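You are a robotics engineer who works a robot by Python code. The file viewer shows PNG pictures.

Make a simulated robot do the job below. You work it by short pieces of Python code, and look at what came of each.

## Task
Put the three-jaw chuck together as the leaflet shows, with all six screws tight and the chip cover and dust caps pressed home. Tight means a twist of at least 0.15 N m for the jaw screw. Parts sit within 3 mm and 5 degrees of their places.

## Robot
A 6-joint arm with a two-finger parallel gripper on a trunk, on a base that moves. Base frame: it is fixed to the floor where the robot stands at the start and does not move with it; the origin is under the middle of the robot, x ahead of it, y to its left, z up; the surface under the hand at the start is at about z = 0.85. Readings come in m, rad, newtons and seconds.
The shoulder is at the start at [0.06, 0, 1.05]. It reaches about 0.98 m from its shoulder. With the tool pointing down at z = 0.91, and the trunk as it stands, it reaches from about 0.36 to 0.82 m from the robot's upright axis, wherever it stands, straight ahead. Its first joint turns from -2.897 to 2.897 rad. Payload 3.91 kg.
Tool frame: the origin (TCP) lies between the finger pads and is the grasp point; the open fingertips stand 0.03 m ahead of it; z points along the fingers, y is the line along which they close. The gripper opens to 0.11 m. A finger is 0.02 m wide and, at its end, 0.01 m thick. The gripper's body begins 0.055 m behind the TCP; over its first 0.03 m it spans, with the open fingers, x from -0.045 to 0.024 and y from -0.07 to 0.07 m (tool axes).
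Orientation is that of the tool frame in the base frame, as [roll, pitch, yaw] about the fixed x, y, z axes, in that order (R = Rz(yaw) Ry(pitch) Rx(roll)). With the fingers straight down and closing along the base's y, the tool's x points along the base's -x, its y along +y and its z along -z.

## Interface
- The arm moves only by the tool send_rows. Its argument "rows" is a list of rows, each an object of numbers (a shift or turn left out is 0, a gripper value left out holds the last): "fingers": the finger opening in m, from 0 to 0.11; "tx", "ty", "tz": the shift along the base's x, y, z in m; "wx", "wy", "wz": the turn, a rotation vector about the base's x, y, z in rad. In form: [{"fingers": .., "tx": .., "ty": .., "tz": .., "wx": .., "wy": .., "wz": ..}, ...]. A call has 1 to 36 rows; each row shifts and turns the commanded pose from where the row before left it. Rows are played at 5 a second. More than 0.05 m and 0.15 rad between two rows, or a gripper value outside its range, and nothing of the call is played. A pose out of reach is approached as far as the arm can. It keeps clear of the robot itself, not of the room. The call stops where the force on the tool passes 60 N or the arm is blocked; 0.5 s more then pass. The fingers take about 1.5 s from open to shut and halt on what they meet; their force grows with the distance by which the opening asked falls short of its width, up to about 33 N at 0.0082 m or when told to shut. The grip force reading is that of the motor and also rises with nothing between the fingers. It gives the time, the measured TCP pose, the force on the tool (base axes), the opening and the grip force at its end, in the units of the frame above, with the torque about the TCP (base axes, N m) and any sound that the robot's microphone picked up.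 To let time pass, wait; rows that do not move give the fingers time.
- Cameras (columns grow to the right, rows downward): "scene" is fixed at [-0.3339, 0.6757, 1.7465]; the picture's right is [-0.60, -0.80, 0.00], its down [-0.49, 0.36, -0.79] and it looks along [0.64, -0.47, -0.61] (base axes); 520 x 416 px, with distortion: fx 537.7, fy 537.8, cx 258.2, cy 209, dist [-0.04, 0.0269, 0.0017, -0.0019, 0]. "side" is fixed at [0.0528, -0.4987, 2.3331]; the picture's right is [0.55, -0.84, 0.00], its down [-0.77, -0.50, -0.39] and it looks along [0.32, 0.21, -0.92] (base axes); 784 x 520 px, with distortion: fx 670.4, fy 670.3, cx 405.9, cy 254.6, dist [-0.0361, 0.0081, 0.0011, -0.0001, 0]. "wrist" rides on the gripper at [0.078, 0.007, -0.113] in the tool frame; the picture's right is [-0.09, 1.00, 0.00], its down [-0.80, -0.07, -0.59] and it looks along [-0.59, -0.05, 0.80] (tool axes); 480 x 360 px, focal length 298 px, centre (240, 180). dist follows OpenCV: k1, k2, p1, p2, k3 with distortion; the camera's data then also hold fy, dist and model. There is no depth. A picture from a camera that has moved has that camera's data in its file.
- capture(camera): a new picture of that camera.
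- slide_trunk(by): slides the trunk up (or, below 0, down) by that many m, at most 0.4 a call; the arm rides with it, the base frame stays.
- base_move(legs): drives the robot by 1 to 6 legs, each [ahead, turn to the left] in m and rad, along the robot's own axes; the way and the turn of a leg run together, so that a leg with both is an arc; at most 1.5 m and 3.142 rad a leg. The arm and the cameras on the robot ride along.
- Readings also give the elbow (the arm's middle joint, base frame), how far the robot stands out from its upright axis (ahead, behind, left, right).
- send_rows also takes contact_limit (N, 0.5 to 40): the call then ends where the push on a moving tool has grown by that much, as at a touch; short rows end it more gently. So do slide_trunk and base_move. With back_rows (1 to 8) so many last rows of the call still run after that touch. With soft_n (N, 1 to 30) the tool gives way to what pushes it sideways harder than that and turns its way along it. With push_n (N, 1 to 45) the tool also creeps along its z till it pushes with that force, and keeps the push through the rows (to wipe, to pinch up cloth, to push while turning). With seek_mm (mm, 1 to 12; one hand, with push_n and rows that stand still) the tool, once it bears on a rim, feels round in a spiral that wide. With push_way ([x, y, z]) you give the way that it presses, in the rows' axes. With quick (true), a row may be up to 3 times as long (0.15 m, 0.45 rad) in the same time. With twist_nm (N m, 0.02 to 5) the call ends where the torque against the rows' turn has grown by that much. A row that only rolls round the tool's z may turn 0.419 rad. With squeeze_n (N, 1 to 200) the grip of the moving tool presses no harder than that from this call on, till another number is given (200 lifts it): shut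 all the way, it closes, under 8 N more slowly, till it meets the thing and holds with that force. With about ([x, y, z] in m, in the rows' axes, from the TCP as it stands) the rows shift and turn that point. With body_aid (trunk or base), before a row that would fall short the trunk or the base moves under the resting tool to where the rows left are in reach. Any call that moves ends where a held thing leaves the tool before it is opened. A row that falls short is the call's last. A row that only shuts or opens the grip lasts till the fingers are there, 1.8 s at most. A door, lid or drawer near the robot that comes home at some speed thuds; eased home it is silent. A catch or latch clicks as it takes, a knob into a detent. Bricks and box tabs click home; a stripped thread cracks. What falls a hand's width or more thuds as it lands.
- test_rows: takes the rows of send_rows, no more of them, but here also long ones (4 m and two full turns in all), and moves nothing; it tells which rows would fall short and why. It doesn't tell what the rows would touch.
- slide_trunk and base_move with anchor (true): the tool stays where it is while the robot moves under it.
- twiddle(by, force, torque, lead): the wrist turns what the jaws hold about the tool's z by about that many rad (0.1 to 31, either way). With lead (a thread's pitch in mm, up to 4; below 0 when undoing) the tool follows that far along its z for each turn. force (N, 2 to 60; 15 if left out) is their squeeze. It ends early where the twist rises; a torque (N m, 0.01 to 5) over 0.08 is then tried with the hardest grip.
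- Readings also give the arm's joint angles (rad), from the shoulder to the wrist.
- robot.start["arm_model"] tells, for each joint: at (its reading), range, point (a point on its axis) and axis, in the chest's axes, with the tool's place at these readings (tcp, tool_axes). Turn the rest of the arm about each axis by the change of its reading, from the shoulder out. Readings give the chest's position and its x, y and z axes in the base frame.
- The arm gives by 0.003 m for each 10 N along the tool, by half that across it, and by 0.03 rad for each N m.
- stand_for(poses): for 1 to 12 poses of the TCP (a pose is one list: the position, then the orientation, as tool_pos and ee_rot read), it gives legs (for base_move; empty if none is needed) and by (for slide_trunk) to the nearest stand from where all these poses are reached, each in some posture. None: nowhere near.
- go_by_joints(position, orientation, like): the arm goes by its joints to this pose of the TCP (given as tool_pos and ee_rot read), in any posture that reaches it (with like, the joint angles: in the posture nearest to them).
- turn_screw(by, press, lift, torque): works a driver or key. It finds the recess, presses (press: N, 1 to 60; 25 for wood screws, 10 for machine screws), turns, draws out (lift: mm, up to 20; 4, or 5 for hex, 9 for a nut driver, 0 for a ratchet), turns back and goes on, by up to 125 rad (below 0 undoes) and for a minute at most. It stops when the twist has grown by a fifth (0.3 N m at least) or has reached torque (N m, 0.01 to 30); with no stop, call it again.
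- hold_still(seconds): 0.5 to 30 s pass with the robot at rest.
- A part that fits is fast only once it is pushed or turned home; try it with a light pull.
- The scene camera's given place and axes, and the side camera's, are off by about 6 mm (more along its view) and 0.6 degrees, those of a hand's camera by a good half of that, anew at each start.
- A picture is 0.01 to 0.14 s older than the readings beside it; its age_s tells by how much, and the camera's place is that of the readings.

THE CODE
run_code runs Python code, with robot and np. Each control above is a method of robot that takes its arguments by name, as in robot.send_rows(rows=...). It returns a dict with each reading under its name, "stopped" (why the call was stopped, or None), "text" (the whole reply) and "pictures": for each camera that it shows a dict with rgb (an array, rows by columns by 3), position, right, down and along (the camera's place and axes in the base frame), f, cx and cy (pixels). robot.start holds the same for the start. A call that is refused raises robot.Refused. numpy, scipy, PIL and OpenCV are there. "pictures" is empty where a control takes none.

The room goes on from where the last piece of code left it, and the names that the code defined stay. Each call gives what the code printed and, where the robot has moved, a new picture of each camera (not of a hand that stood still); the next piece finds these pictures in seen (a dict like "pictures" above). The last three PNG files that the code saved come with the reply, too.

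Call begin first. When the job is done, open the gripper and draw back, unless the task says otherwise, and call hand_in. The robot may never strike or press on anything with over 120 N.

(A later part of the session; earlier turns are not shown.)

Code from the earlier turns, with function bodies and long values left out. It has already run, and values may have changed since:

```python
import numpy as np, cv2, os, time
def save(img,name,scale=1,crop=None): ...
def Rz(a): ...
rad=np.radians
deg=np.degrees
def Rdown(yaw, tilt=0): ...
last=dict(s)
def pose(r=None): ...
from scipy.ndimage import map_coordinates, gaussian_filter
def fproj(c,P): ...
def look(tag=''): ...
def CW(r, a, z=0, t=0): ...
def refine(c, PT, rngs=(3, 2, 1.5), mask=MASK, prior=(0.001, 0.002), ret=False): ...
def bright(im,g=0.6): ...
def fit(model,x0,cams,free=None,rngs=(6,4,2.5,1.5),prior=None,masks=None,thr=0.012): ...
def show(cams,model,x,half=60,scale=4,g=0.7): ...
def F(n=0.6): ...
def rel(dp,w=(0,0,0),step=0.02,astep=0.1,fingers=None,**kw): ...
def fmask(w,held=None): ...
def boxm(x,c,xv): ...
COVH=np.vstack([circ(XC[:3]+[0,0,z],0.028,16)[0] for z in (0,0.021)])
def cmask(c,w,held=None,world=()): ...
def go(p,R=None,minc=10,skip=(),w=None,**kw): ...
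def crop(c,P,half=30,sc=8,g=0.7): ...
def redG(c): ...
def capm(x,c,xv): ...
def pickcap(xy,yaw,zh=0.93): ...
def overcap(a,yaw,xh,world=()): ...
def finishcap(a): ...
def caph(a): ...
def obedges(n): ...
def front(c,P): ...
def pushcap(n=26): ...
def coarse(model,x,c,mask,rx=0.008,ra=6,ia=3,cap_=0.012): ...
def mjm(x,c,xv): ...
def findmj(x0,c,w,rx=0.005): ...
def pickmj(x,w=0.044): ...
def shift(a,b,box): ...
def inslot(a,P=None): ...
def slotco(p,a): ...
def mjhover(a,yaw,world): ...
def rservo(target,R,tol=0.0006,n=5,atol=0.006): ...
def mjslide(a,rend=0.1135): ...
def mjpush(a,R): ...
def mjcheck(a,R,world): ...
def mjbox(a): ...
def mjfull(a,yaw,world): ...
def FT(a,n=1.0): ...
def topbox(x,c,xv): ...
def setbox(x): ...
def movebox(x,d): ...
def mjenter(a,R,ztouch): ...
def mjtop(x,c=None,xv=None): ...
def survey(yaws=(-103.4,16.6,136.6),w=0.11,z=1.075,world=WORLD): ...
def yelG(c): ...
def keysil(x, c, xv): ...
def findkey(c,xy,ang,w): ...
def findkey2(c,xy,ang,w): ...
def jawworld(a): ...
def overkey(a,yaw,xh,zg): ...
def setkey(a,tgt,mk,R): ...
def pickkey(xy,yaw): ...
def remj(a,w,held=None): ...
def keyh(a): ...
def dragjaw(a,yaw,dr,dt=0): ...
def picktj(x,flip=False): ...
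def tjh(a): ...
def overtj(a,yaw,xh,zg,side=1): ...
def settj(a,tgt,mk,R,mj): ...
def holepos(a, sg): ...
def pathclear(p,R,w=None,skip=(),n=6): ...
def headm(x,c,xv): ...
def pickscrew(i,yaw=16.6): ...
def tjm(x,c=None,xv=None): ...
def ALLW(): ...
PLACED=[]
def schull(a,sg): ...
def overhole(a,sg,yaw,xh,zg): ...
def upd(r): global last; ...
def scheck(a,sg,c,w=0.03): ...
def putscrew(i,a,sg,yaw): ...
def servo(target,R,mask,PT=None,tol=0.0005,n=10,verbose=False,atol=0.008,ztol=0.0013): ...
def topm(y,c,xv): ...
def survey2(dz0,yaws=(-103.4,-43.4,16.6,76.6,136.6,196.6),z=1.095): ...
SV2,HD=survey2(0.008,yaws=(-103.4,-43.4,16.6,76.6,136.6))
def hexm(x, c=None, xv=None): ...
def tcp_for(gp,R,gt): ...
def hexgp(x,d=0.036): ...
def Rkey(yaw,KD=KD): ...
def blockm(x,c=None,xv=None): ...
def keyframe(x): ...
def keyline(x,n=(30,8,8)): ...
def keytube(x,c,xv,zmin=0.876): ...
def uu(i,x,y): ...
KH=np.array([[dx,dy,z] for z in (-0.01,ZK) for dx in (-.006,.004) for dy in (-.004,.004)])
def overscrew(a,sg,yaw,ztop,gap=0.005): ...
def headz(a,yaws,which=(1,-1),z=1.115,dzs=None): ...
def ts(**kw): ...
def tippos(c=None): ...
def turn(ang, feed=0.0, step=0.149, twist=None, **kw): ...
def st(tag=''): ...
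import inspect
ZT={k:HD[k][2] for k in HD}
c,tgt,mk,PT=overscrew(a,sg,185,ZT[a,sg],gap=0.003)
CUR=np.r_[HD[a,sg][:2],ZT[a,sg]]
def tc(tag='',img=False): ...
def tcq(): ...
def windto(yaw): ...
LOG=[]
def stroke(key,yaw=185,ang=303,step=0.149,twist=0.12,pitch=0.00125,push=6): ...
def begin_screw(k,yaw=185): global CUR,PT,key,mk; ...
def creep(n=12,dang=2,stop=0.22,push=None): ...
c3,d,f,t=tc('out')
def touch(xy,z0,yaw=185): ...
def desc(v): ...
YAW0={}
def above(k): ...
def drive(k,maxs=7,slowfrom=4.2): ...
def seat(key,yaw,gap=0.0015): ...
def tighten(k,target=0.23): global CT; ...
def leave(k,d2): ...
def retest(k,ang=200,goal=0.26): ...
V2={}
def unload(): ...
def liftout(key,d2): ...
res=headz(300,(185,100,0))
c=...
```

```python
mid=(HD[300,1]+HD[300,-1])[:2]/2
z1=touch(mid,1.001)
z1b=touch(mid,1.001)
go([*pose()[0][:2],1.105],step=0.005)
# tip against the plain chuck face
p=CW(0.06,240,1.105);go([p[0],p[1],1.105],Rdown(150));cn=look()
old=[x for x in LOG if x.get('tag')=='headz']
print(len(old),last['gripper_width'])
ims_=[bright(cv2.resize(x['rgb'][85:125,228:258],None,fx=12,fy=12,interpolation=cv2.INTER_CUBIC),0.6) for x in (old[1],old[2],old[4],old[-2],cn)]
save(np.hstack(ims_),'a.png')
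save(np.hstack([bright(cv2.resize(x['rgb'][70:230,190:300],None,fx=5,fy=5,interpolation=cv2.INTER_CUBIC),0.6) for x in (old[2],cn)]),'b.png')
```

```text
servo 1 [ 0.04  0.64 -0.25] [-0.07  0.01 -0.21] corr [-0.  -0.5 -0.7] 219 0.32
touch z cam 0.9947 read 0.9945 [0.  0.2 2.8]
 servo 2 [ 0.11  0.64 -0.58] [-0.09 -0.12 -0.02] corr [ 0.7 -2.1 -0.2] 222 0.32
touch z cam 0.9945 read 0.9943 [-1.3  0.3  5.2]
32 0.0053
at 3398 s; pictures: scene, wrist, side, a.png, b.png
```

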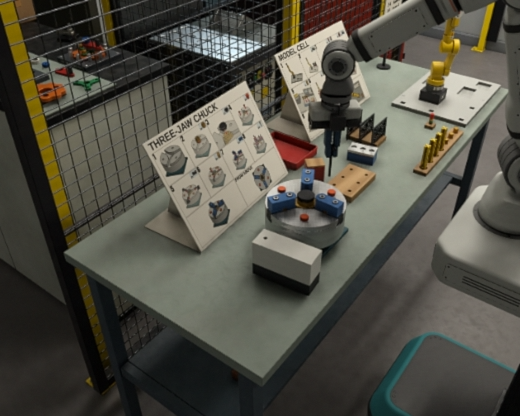

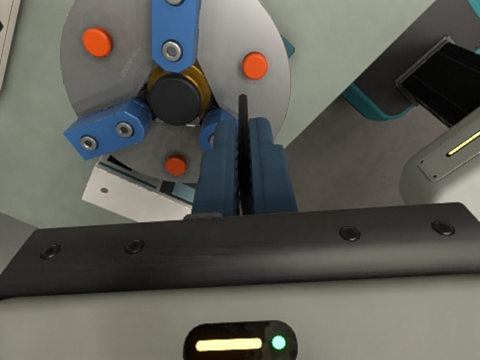

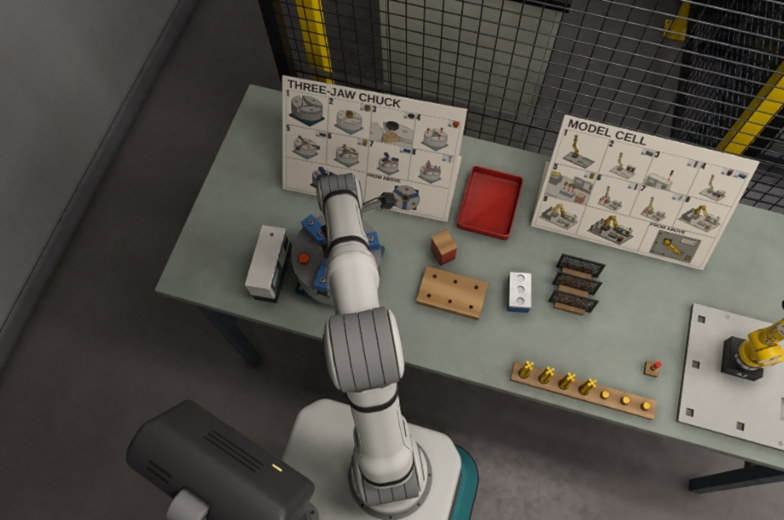

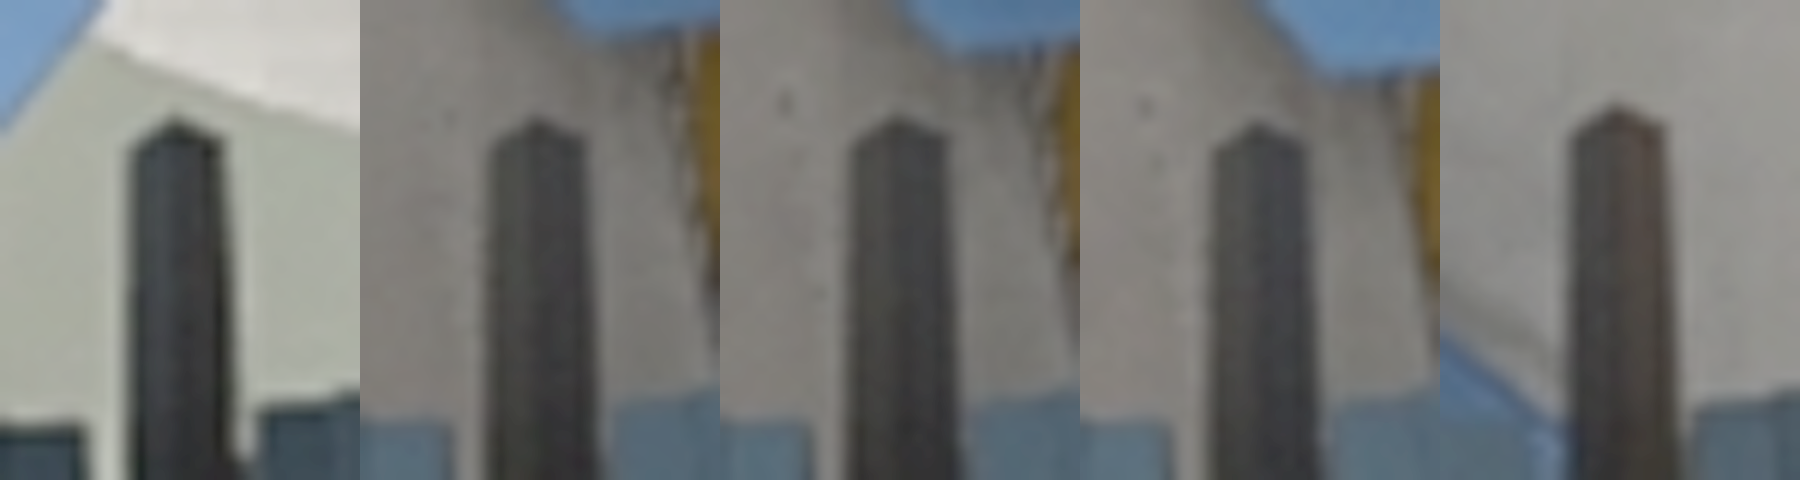

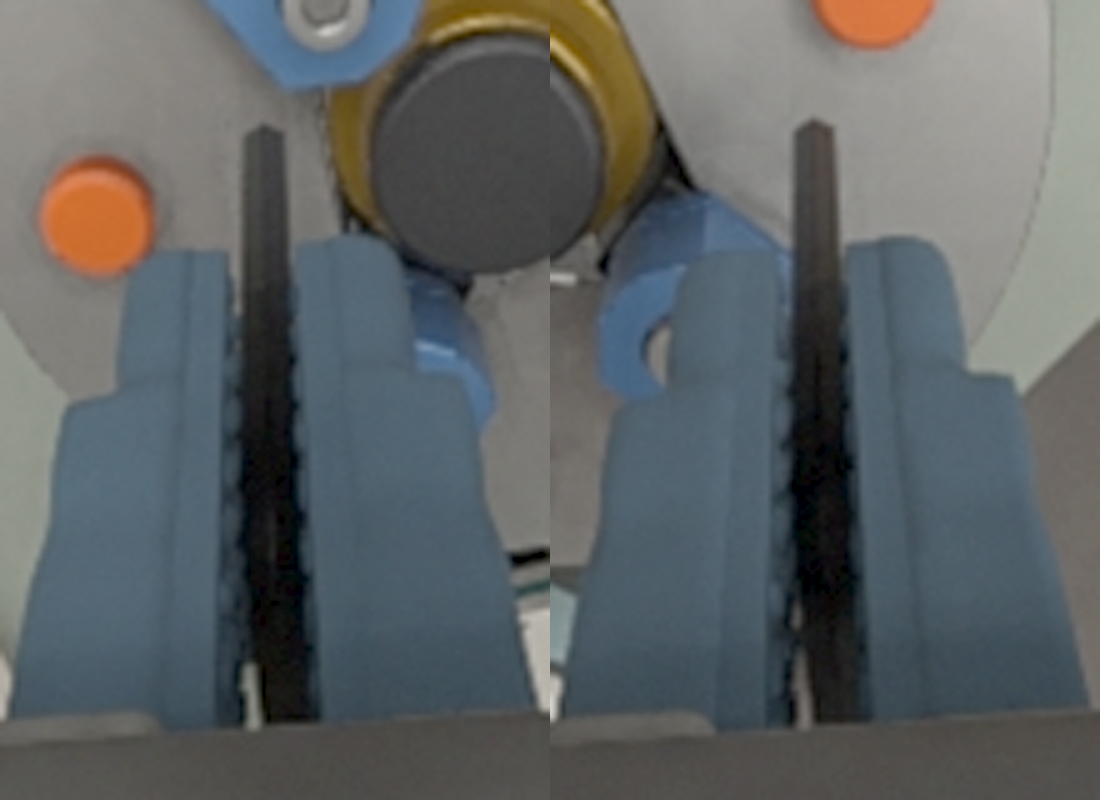

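```python
ZK=0.0866;KTIP=np.array([-0.0013,-0.0003,ZK])
def retest(k,goal=0.24,tries=3):
    begin_screw(k,YAW0[k]);best=0
    for tr_ in range(tries):
        c,d,dep=seat(k,YAW0[k]);q0=last['joint angles'][6];tr=[];n=0
        for i in range(45):
            inn=(tippos()[2]-CUR[2])<-0.004
            if not inn and last['joint angles'][6]-q0>rad(80): break
            turn(rad(5 if not inn else 3),0,step=0.05,push_n=6);f,t=F(0.8);tr.append((int(round(deg(last['joint angles'][6]-q0))),round(float((tippos()[2]-CUR[2])*1000),1),float(t[2])))
            if t[2]>=goal-0.01:
                n+=1;f,t=F(1.5);tr.append(('mean',float(t[2])));best=max(best,t[2])
                if t[2]>=goal or n>=3: break
            if last['gripper_width']>0.0060: break
        c,d2=tcq();print(k,tr);print('cam tip',np.round(d2,1),f,t,last['gripper_width'])
        if d2[2]<-4: break
        rel([0,0,0.007],step=0.003);windto(YAW0[k])
    return c,d2,best
go([*pose()[0][:2],1.108]);windto(YAW0[300,-1])
src=inspect.getsource(overscrew).replace('1.105','1.108');exec(src)
def leave(k,d2):
    unload();liftout(k,d2);go([*pose()[0][:2],1.108],step=0.006);windto(YAW0[k])
for k in [(300,-1)]:
    c,d2,tz=retest(k);V2[k]=tz;leave(k,d2)
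print(V2)
```

```text
servo 4 [-0.3   0.45  0.36] [0.07 0.08 0.21] corr [ 0.9 -1.2 -0.2] 176 0.23
 servo 7 [-0.53  0.13  0.07] [0.08 0.14 0.16] corr [ 0.4 -1.4 -1.1] 181 0.24
  seat: cam tip [ 0.1  0.2 -1.3] depth 1.3 F [0.0, 0.0, 5.6]
(300, -1) [(5, -1.9, -0.02), (10, -2.0, 0.02), (15, -2.7, -0.03), (20, -4.6, -0.02), (23, -6.2, 0.02), (26, -6.2, 0.1), (28, -6.3, 0.21), (31, -6.2, 0.2), (34, -6.2, 0.23), ('mean', 0.16), (37, -6.3, 0.2), (40, -6.3, 0.27), ('mean', 0.23), (43, -6.3, 0.27), ('mean', 0.25)]
cam tip [ 0.3  0.8 -5.7] [0.9 0.9 4.3] [ 0.14 -0.05  0.25] 0.0057
  unload [ 0.16  0.17  0.03  0.03 -0.01 -0.04]
  lift [0.6, -1.1, 0.2, -0.1]
{(180, -1): np.float64(0.28), (180, 1): 0, (300, -1): np.float64(0.25), (300, 1): np.float64(0.25)}
at 3453 s; pictures: scene, wrist, side
```

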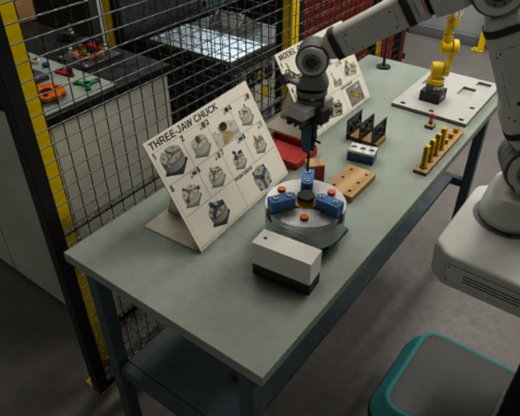

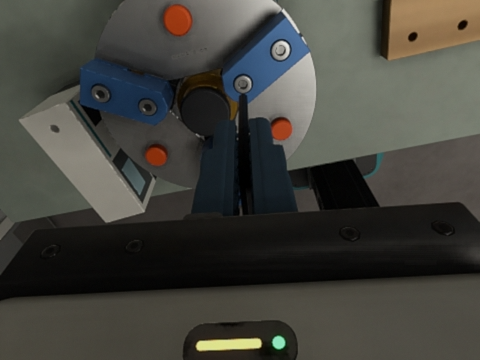

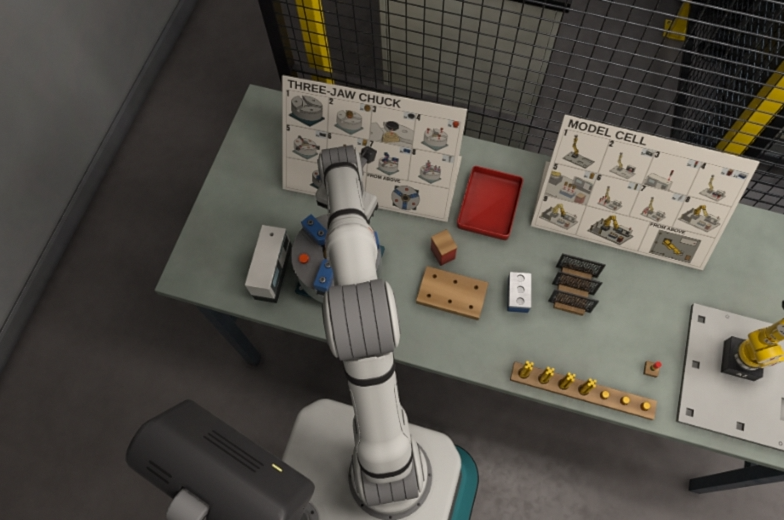

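```python
res=headz(180,(100,0,-90),z=1.118)
for sg in res:
    if abs(res[sg][2]-0.9963)<0.0012: HD[180,sg]=np.array(res[sg]);ZT[180,sg]=res[sg][2]
windto(50);windto(YAW0[180,1])
for k in [(180,1)]:
    c,d2,tz=retest(k);V2[k]=tz;leave(k,d2)
res=headz(60,(100,0,-90),z=1.118)
for sg in res:
    if abs(res[sg][2]-0.996)<0.0014: HD[60,sg]=np.array(res[sg]);ZT[60,sg]=res[sg][2]
windto(50);windto(YAW0[60,-1])
for k in [(60,-1)]:
    c,d2,tz=retest(k);V2[k]=tz;leave(k,d2)
print(V2)
```

```text
head 180 1 z 0.991 above jaw -2.1 dxy [-0.3 -0.3] (68, 120, 0.34)
 head 180 -1 z 0.9932 above jaw 0.1 dxy [-0.6 -0.3] (73, 120, 0.26)
 servo 2 [-0.56  0.14  0.01] [-0.19 -0.25 -0.16] corr [ 0.3 -0.7 -1. ] 115 0.2
 servo 1 [-0.09  0.3   0.44] [-0.24 -0.18 -0.1 ] corr [-0.1 -1.2 -0.5] 115 0.18
  seat: cam tip [ 0.5  0.4 -1.1] depth 1.1 F [-0.4, -0.9, 5.6]
 servo 4 [-0.11 -0.09  0.07] [-0.23 -0.22 -0.11] corr [-0.3 -1.2 -0.4] 114 0.19
  seat: cam tip [-1.  -0.1 -1.4] depth 1.4 F [-1.0, -1.3, 5.7]
 servo 9 [-0.02 -0.54 -0.16] [-0.23 -0.23 -0.16] corr [-0.3 -0.5 -0.2] 116 0.22
  seat: cam tip [-0.3  1.  -1.6] depth 1.6 F [0.9, 0.5, 5.5]
(180, 1) [(5, -0.7, -0.01), (10, -0.7, -0.01), (15, -0.4, 0.02), (20, -0.4, -0.04), (25, -0.4, -0.01), (30, -0.4, -0.01), (35, -0.4, 0.0), (40, -0.4, 0.0), (45, -1.8, 0.01), (50, -1.8, 0.0), (55, -1.8, -0.01), (60, -1.4, -0.02), (65, -1.4, -0.04), (70, -1.4, 0.01), (75, -1.4, 0.0), (80, -1.4, 0.0)]
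cam tip [-0.6  0.6 -0.5] [0.9 0.2 5.8] [0.04 0.02 0.  ] 0.0054
 servo 4 [ 0.29 -0.19 -0.41] [-0.22 -0.14  0.31] corr [ 0.1 -0.7 -1. ] 116 0.22
  seat: cam tip [-0.3  0.9 -1.2] depth 1.2 F [0.3, -0.3, 5.6]
 servo 4 [0.37 0.14 0.43] [-0.21 -0.17  0.31] corr [ 0.2 -1.2 -0.2] 117 0.19
  seat: cam tip [ 0.1  0.2 -0.9] depth 0.9 F [-1.3, -1.1, 4.7]
(180, 1) [(5, -0.7, -0.02), (10, -0.7, 0.02), (14, -2.1, 0.0), (19, -2.1, 0.01), (25, -2.1, 0.0), (30, -2.1, 0.03), (35, -2.1, 0.0), (40, -2.1, -0.01), (45, -2.1, 0.04), (49, -2.1, -0.01), (54, -2.1, 0.03), (60, -2.1, 0.01), (65, -0.7, 0.0), (70, -1.4, 0.02), (76, -1.4, -0.03), (80, -1.4, -0.02), (85, -1.4, 0.0)]
cam tip [ 0.1  0.  -0.5] [-0.3  0.   5.3] [-0.02 -0.02  0.  ] 0.0054
 servo 4 [ 0.06 -0.38  0.5 ] [-0.   -0.4  -0.17] corr [-0.4 -0.6 -0.8] 116 0.21
  seat: cam tip [-0.3  0.5 -1. ] depth 1.0 F [-0.2, 0.9, 5.2]
 servo 0 [ 0.01 -0.27 -0.05] [-0.11 -0.37 -0.13] corr [-0.3 -0.6 -0.3] 116 0.19
  seat: cam tip [-0.4 -0.4 -1.5] depth 1.5 F [-0.7, -0.1, 5.6]
 servo 1 [0.09 0.36 0.09] [-0.08 -0.34 -0.13] corr [ 0.5 -1.1 -1.3] 117 0.17
  seat: cam tip [-0.7  0.8 -1. ] depth 1.0 F [0.0, -0.7, 6.5]
 servo 2 [ 0.02  0.12 -0.51] [-0.03 -0.32 -0.14] corr [-0.7 -1.1 -0.4] 114 0.19
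  seat: cam tip [-0.1 -0.7 -1.2] depth 1.2 F [-0.2, -0.6, 4.7]
 servo 3 [-0.1  -0.3  -1.02] [-0.04 -0.35 -0.17] corr [-0.5 -1.3 -0.3] 114 0.22
  seat: cam tip [ 0.2  0.8 -1.4] depth 1.4 F [0.0, 0.7, 5.6]
(180, 1) [(5, -1.0, -0.01), (10, -1.0, 0.0), (15, -1.0, -0.01), (20, -1.2, 0.01), (25, -1.2, -0.01), (30, -1.2, 0.0), (35, -1.2, -0.02), (40, -1.2, 0.03), (45, -1.2, 0.01), (50, -1.2, 0.01), (55, -1.2, 0.02), (60, -1.1, -0.03), (65, -1.1, -0.02), (70, -1.1, 0.02), (76, -1.1, 0.02), (81, -1.1, 0.03)]
cam tip [-0.7  0.7 -0.7] [-0.7 -0.4  5.4] [-0.03  0.02  0.03] 0.0054
  unload [0.01 0.01]
  lift [-0.2, -0.3]
 head 60 1 z 0.996 above jaw 2.5 dxy [-0.1 -0.5] (120, 120, 0.24)
 head 60 -1 z 0.9965 above jaw 2.9 dxy [-0.2 -0.1] (114, 120, 0.22)
 servo 2 [-0.04  0.2   0.18] [-0.16  0.04 -0.11] corr [ 0.7 -1.3 -0.3] 192 0.23
 servo 0 [ 0.1   0.27 -1.28] [-0.17  0.04 -0.12] corr [ 0.7 -1.3 -0.4] 190 0.24
  seat: cam tip [-0.4  1.  -0.9] depth 0.9 F [-0.9, 0.1, 4.9]
 servo 5 [-0.38  0.29  0.26] [-0.16  0.11 -0.12] corr [ 0.3 -1.7  0.1] 188 0.26
  seat: cam tip [ 1.1 -0.1 -0.9] depth 0.9 F [-0.2, 1.0, 5.8]
 servo 3 [-0.34 -0.13  0.43] [ 0.17 -0.15 -0.13] corr [ 0.3 -0.5 -0.3] 186 0.25
  seat: cam tip [-0.6 -1.  -0.9] depth 0.9 F [-0.1, 0.5, 4.0]
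 servo 4 [-0.09  0.38  0.35] [ 0.11 -0.11 -0.14] corr [ 1.2 -1.4 -0.3] 189 0.24
  seat: cam tip [ 0.1 -0.  -0.8] depth 0.8 F [0.8, 0.3, 5.1]
(60, -1) [(5, -1.4, 0.0), (10, -1.5, 0.01), (15, -1.5, -0.02), (20, -1.5, 0.01), (25, -1.6, 0.01), (30, -1.7, -0.02), (35, -1.8, 0.0), (40, -4.2, -0.04), (43, -6.6, 0.03), (46, -6.6, 0.03), (49, -6.6, 0.07), (52, -6.4, 0.24), ('mean', 0.22), (54, -6.5, 0.28), ('mean', 0.25)]
cam tip [-0.   1.3 -7.5] [ 0.3 -1.1  4.8] [ 0.19 -0.09  0.25] 0.006
  unload [ 0.15  0.1   0.04  0.04 -0.02  0.02]
  lift [-0.4, 0.0, 0.4, -0.4]
{(180, -1): np.float64(0.28), (180, 1): 0, (300, -1): np.float64(0.25), (300, 1): np.float64(0.25), (60, -1): np.float64(0.25)}
at 3725 s; pictures: scene, wrist, side, a.png
```

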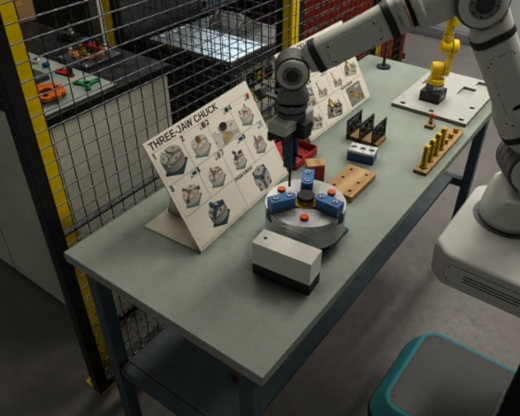

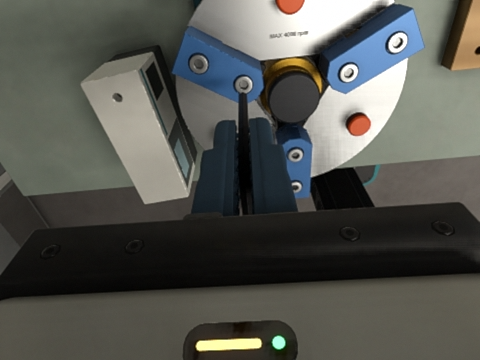

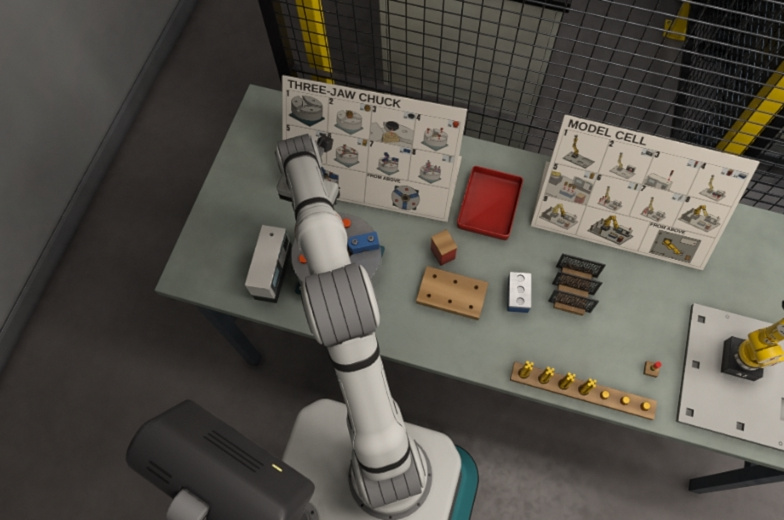

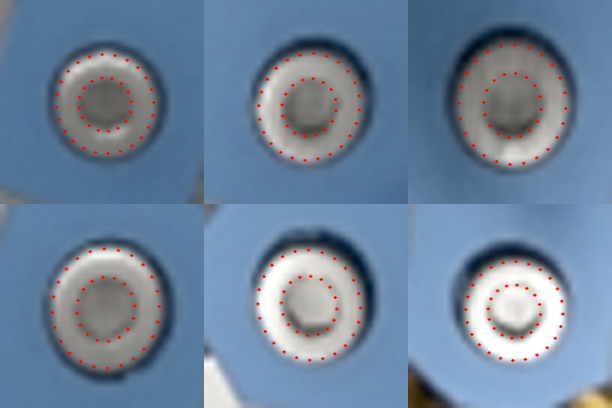

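```python
def heads(a,yaws=(100,0,-90),z=1.118):
    L=[];m=(HD[a,1]+HD[a,-1])/2;er,et=inslot(a)
    go([*pose()[0][:2],z],step=0.01)
    for yaw in yaws:
        p=m+Rz(rad(yaw))@[0.022,0,0];go([p[0],p[1],z],Rdown(yaw),astep=0.15);c=look('headz')
        mk_=cmask(c,0.006,KH,[COVH]+[schull(*p) for p in PLACED]);c=refine(c,ALLW(),mask=mk_);L.append(c);print(np.round(c['d']*1000,1),c['n'],round(c['rms'],2))
    outs=[];res={};m_=fmask(0.006,KH);Gs=[np.gradient(c['G'].mean(2)) for c in L]
    for sg in (1,-1):
        H=HD[a,sg].copy();sc=[]
        for dr in np.arange(-0.005,0.0051,0.0005):
          for dt in np.arange(-0.002,0.0021,0.0005):
            y=np.r_[H[:2],0.9964]+er*dr+et*dt;s_=0
            for c,(gy,gx) in zip(L,Gs):
                P,T=topm(y,c,None);q=fproj(c,P);t=fproj(c,P+T*1e-4)-q;t/=np.linalg.norm(t,axis=1,keepdims=True);qq=[q[:,1],q[:,0]]
                s_+=(np.minimum(abs(-map_coordinates(gx,qq,order=1)*t[:,1]+map_coordinates(gy,qq,order=1)*t[:,0]),0.08)*map_coordinates(m_,qq,order=0)).sum()
            sc.append((s_,tuple(y)))
        y=fit(topm,np.array(max(sc)[1]),L,rngs=(1.5,1.2),masks=[m_]*len(L));res[sg]=y
        print(' head',a,sg,'z',round(y[2],4),'dxy',np.round((y-H)[:2]*1000,1),'slot',np.round(slotco(y,a)*1000,1),fit.info);outs.append(show(L,topm,y,17,6))
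    save(np.vstack(outs),'a.png');return res
res=heads(180)
```

```text
[-0.2 -0.3 -0.2  0.9  1.1  0.9] 182 0.27
[-0.  -0.  -0.2  1.8  0.3  2.5] 193 0.17
[ 0.3 -0.8  0.2  0.5  0.2  0.4] 174 0.27
 head 180 1 z 0.9963 dxy [-1.5 -0.5] slot [80.9  0.5 35.8] (113, 120, 0.27)
 head 180 -1 z 0.9961 dxy [-1.5 -0.3] slot [44.8  0.9 35.6] (113, 120, 0.2)
at 3735 s; pictures: scene, wrist, side, a.png
```

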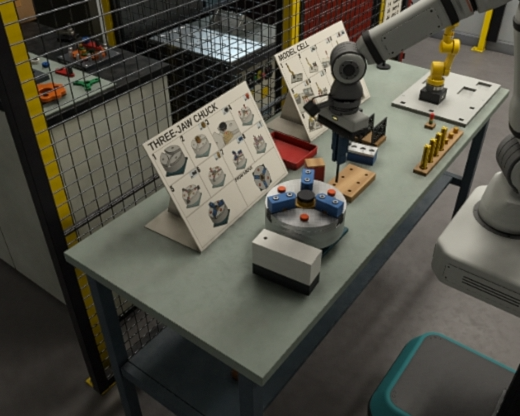

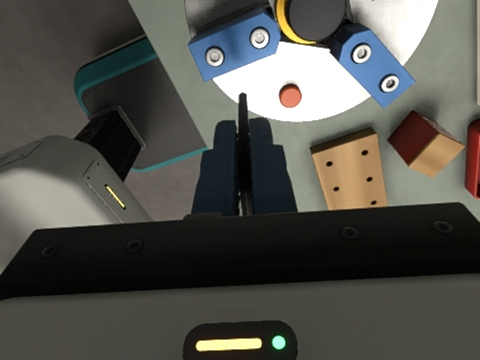

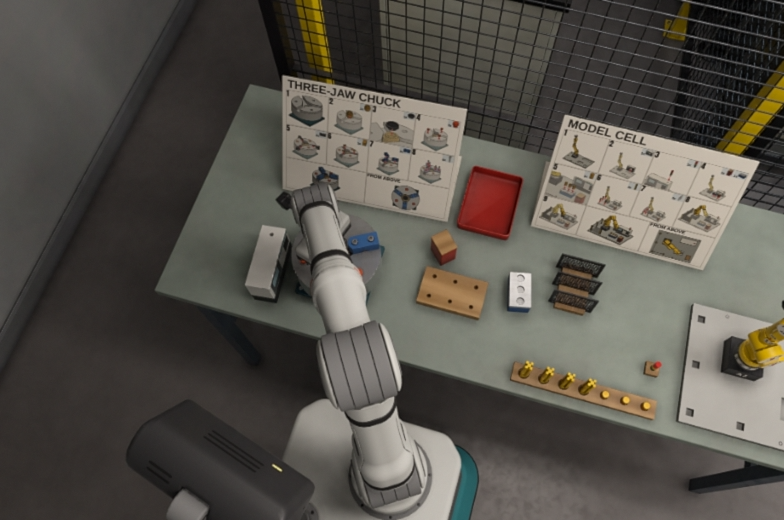

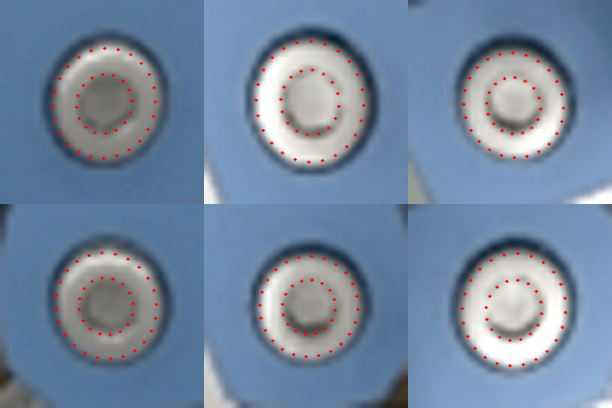

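```python
for sg in res: HD[180,sg]=np.array(res[sg]);ZT[180,sg]=res[sg][2]
windto(50);windto(YAW0[180,1])
for k in [(180,1)]:
    c,d2,tz=retest(k,tries=2);V2[k]=tz;leave(k,d2)
print(V2)
```

```text
 servo 2 [-0.28 -0.31 -1.03] [-0.02 -0.03 -0.04] corr [ 0.  -1.3 -1.1] 116 0.2
 servo 4 [-0.11  0.2  -0.51] [ 0.06 -0.06 -0.14] corr [-0.1 -0.6 -0.7] 114 0.17
  seat: cam tip [ 0.2  0.2 -1. ] depth 1.0 F [-0.9, -0.3, 4.3]
(180, 1) [(5, -0.6, 0.0), (10, -0.6, 0.02), (15, -0.6, 0.02), (20, -0.9, 0.04), (24, -0.9, -0.01), (30, -1.2, 0.01), (35, -1.2, -0.01), (40, -1.2, 0.0), (45, -1.5, -0.01), (50, -1.5, 0.02), (55, -1.3, 0.01), (60, -1.0, -0.03), (65, -0.9, -0.03), (70, -0.9, -0.02), (75, -0.9, 0.0), (80, -0.9, -0.02)]
cam tip [-0.   0.6 -0.8] [1.6 1.2 6.7] [ 0.05 -0.05 -0.02] 0.0054
 servo 6 [-0.25  0.49 -0.12] [-0.03  0.    0.21] corr [-0.4 -1.  -0.8] 116 0.19
  seat: cam tip [ 0.8  0.  -0.9] depth 0.9 F [-0.5, 0.2, 5.4]
 servo 3 [-0.09 -0.27 -0.24] [-0.07  0.03  0.28] corr [-0.2 -0.9 -0.5] 116 0.19
  seat: cam tip [-0.2  0.6 -1.3] depth 1.3 F [0.5, -0.4, 5.9]
 servo 7 [ 0.15 -0.18 -0.17] [-0.06  0.01  0.23] corr [-0.2 -0.6 -0.6] 116 0.16
  seat: cam tip [-0.5  0.2 -1.4] depth 1.4 F [-0.5, -1.0, 5.2]
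 servo 5 [-0.35  0.37  0.22] [-0.02  0.01  0.24] corr [-0.2 -1.  -0.4] 116 0.19
  seat: cam tip [ 0.5 -0.4 -1.1] depth 1.1 F [-0.2, -0.1, 5.3]
 servo 4 [ 0.41  0.23 -0.73] [-0.04  0.07  0.24] corr [-0.8 -0.6 -0.7] 118 0.19
  seat: cam tip [-0.4  0.3 -1.5] depth 1.5 F [0.3, -0.2, 5.1]
(180, 1) [(5, -0.3, 0.02), (10, -0.4, 0.0), (14, -0.8, -0.05), (19, -0.9, -0.01), (24, -0.9, 0.02), (30, -0.9, 0.0), (34, -0.9, 0.01), (40, 0.0, -0.01), (45, -0.7, -0.01), (50, -0.7, 0.03), (55, -0.7, -0.03), (60, -0.7, -0.03), (65, -0.7, -0.02), (70, -0.7, 0.01), (75, -0.7, -0.01), (80, -0.7, -0.02), (85, -0.7, -0.01)]
cam tip [ 0.4  0.6 -0.6] [-0.3 -0.6  5. ] [ 0.   -0.02 -0.01] 0.0054
  unload [-0.04]
  lift [-0.8, -0.3]
{(180, -1): np.float64(0.28), (180, 1): 0, (300, -1): np.float64(0.25), (300, 1): np.float64(0.25), (60, -1): np.float64(0.25)}
at 3861 s; pictures: scene, wrist, side
```

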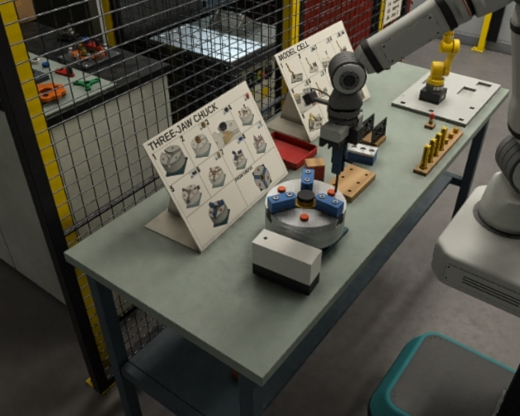

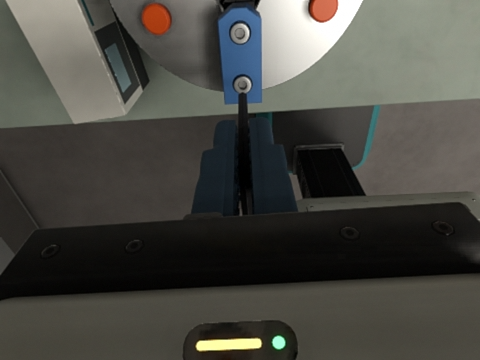

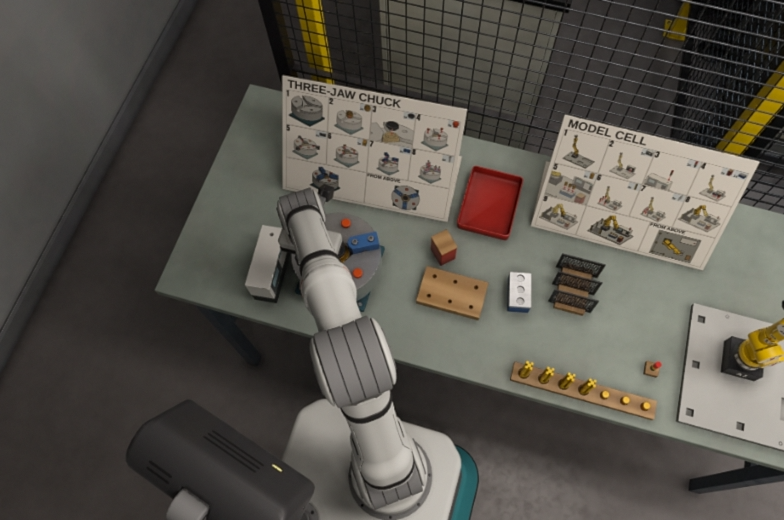

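```python
tcs=[x for x in LOG if x.get('tag')=='tc']
def kc(x): return bright(cv2.resize(x['rgb'][78:118,223:263],None,fx=8,fy=8,interpolation=cv2.INTER_CUBIC),0.7)
sel=tcs[-15:]
for x in sel: print(np.round(x['tp'],4))
save(np.vstack([np.hstack([kc(x) for x in sel[i:i+5]]) for i in (0,5,10)]),'a.png')
```

```text
[ 0.379  -0.068   1.0799]
[ 0.3767 -0.0697  1.0818]
[ 0.4628 -0.001   1.0821]
[ 0.4642 -0.002   1.0822]
[ 0.4631 -0.0026  1.0814]
[ 0.4639 -0.0022  1.0821]
[ 0.4634 -0.0025  1.0766]
[ 0.3772 -0.0688  1.0823]
[ 0.3761 -0.0702  1.082 ]
[ 0.3781 -0.0698  1.0816]
[ 0.3762 -0.069   1.0817]
[ 0.3765 -0.0698  1.0818]
[ 0.3765 -0.0695  1.0812]
[ 0.3744 -0.0693  1.0818]
[ 0.3757 -0.0703  1.0822]
at 3861 s; pictures: a.png
```

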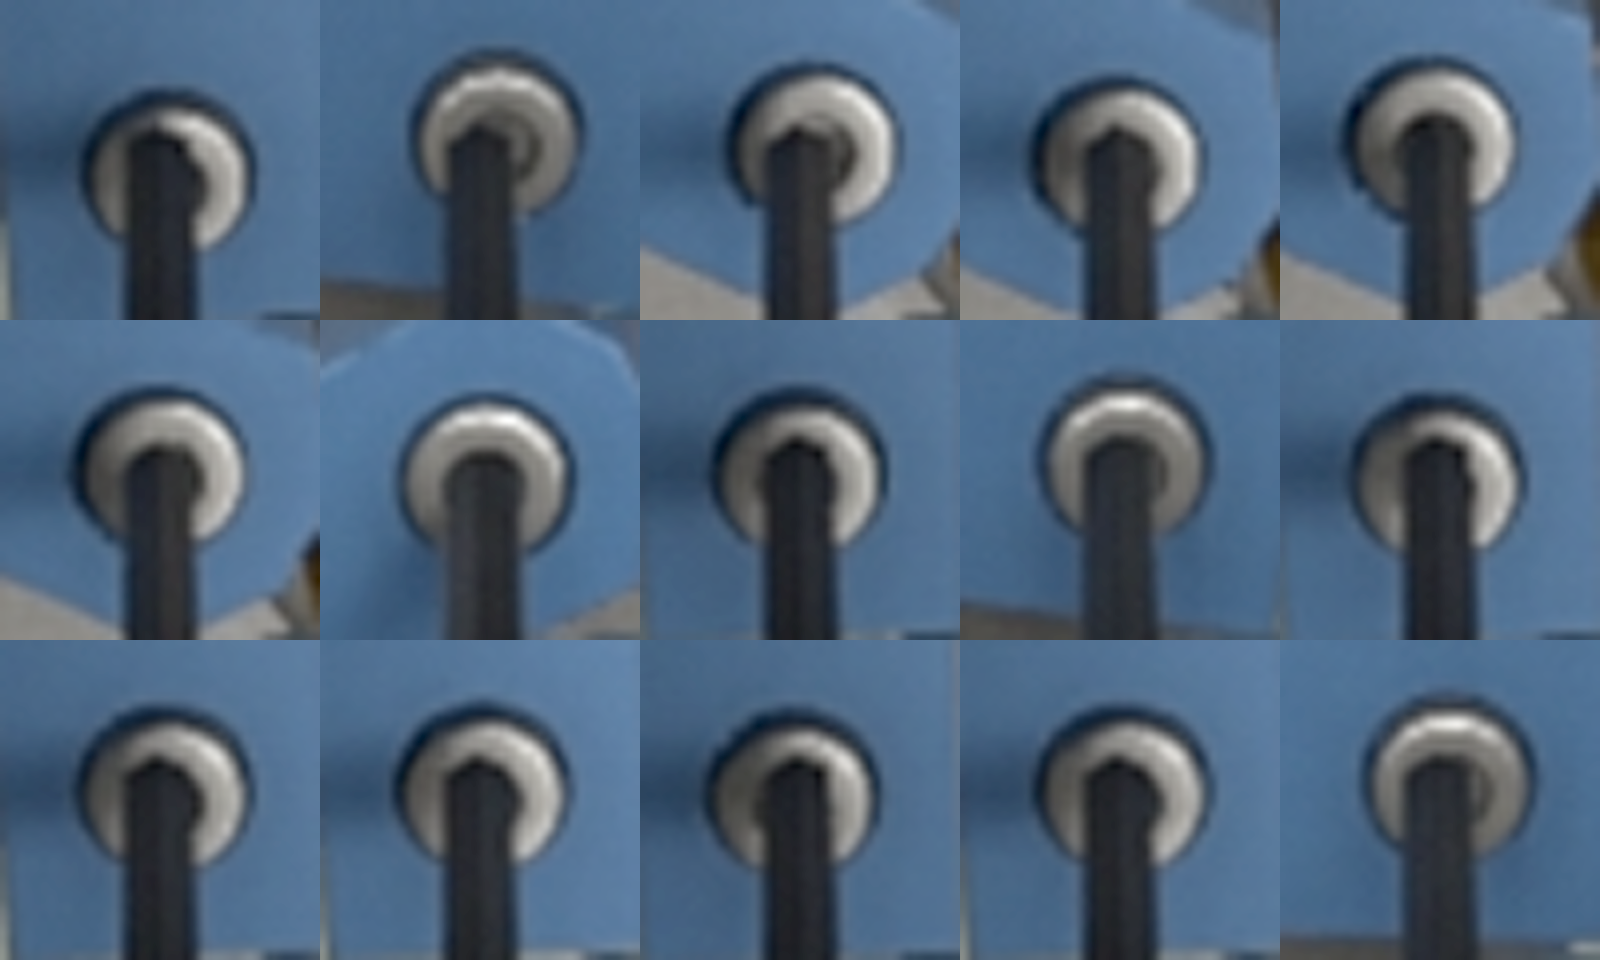

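```python
er,et=inslot(180);HD180=HD[180,1].copy();HD[180,1]=HD180+er*0.0008
k=(180,1);n0=len(LOG)
c,d2,tz=retest(k,tries=2);V2[k]=tz;leave(k,d2)
print(V2)
sel=[x for x in LOG[n0:] if x.get('tag')=='tc'][-5:]
save(np.hstack([kc(x) for x in sel]),'a.png')
```

```text
servo 1 [-0.31 -0.03  0.38] [ 0.04  0.17 -0.21] corr [ 0.1 -0.8 -1. ] 116 0.17
 servo 0 [-0.32  0.03 -1.24] [ 0.05  0.16 -0.22] corr [ 0.2 -0.8 -0.8] 114 0.17
  seat: cam tip [ 0.1 -0.3 -1.5] depth 1.5 F [-0.1, -0.2, 5.4]
(180, 1) [(5, -2.0, 0.0), (10, -2.0, -0.02), (15, -2.0, -0.02), (20, -2.0, 0.01), (25, -2.0, 0.02), (30, -2.1, 0.03), (35, -2.1, 0.0), (40, -3.2, -0.01), (45, -5.4, 0.09), (47, -5.4, 0.15), (51, -5.4, 0.23), ('mean', 0.23), (53, -5.4, 0.27), ('mean', 0.2), (56, -5.5, 0.32), ('mean', 0.26)]
cam tip [ 0.2  0.8 -5.9] [1.2 1.3 7. ] [ 0.22 -0.08  0.26] 0.0057
  unload [0.2  0.11 0.03 0.04 0.   0.03]
  lift [0.4, -1.4, -0.4, -0.3]
{(180, -1): np.float64(0.28), (180, 1): np.float64(0.26), (300, -1): np.float64(0.25), (300, 1): np.float64(0.25), (60, -1): np.float64(0.25)}
at 3907 s; pictures: scene, wrist, side, a.png
```

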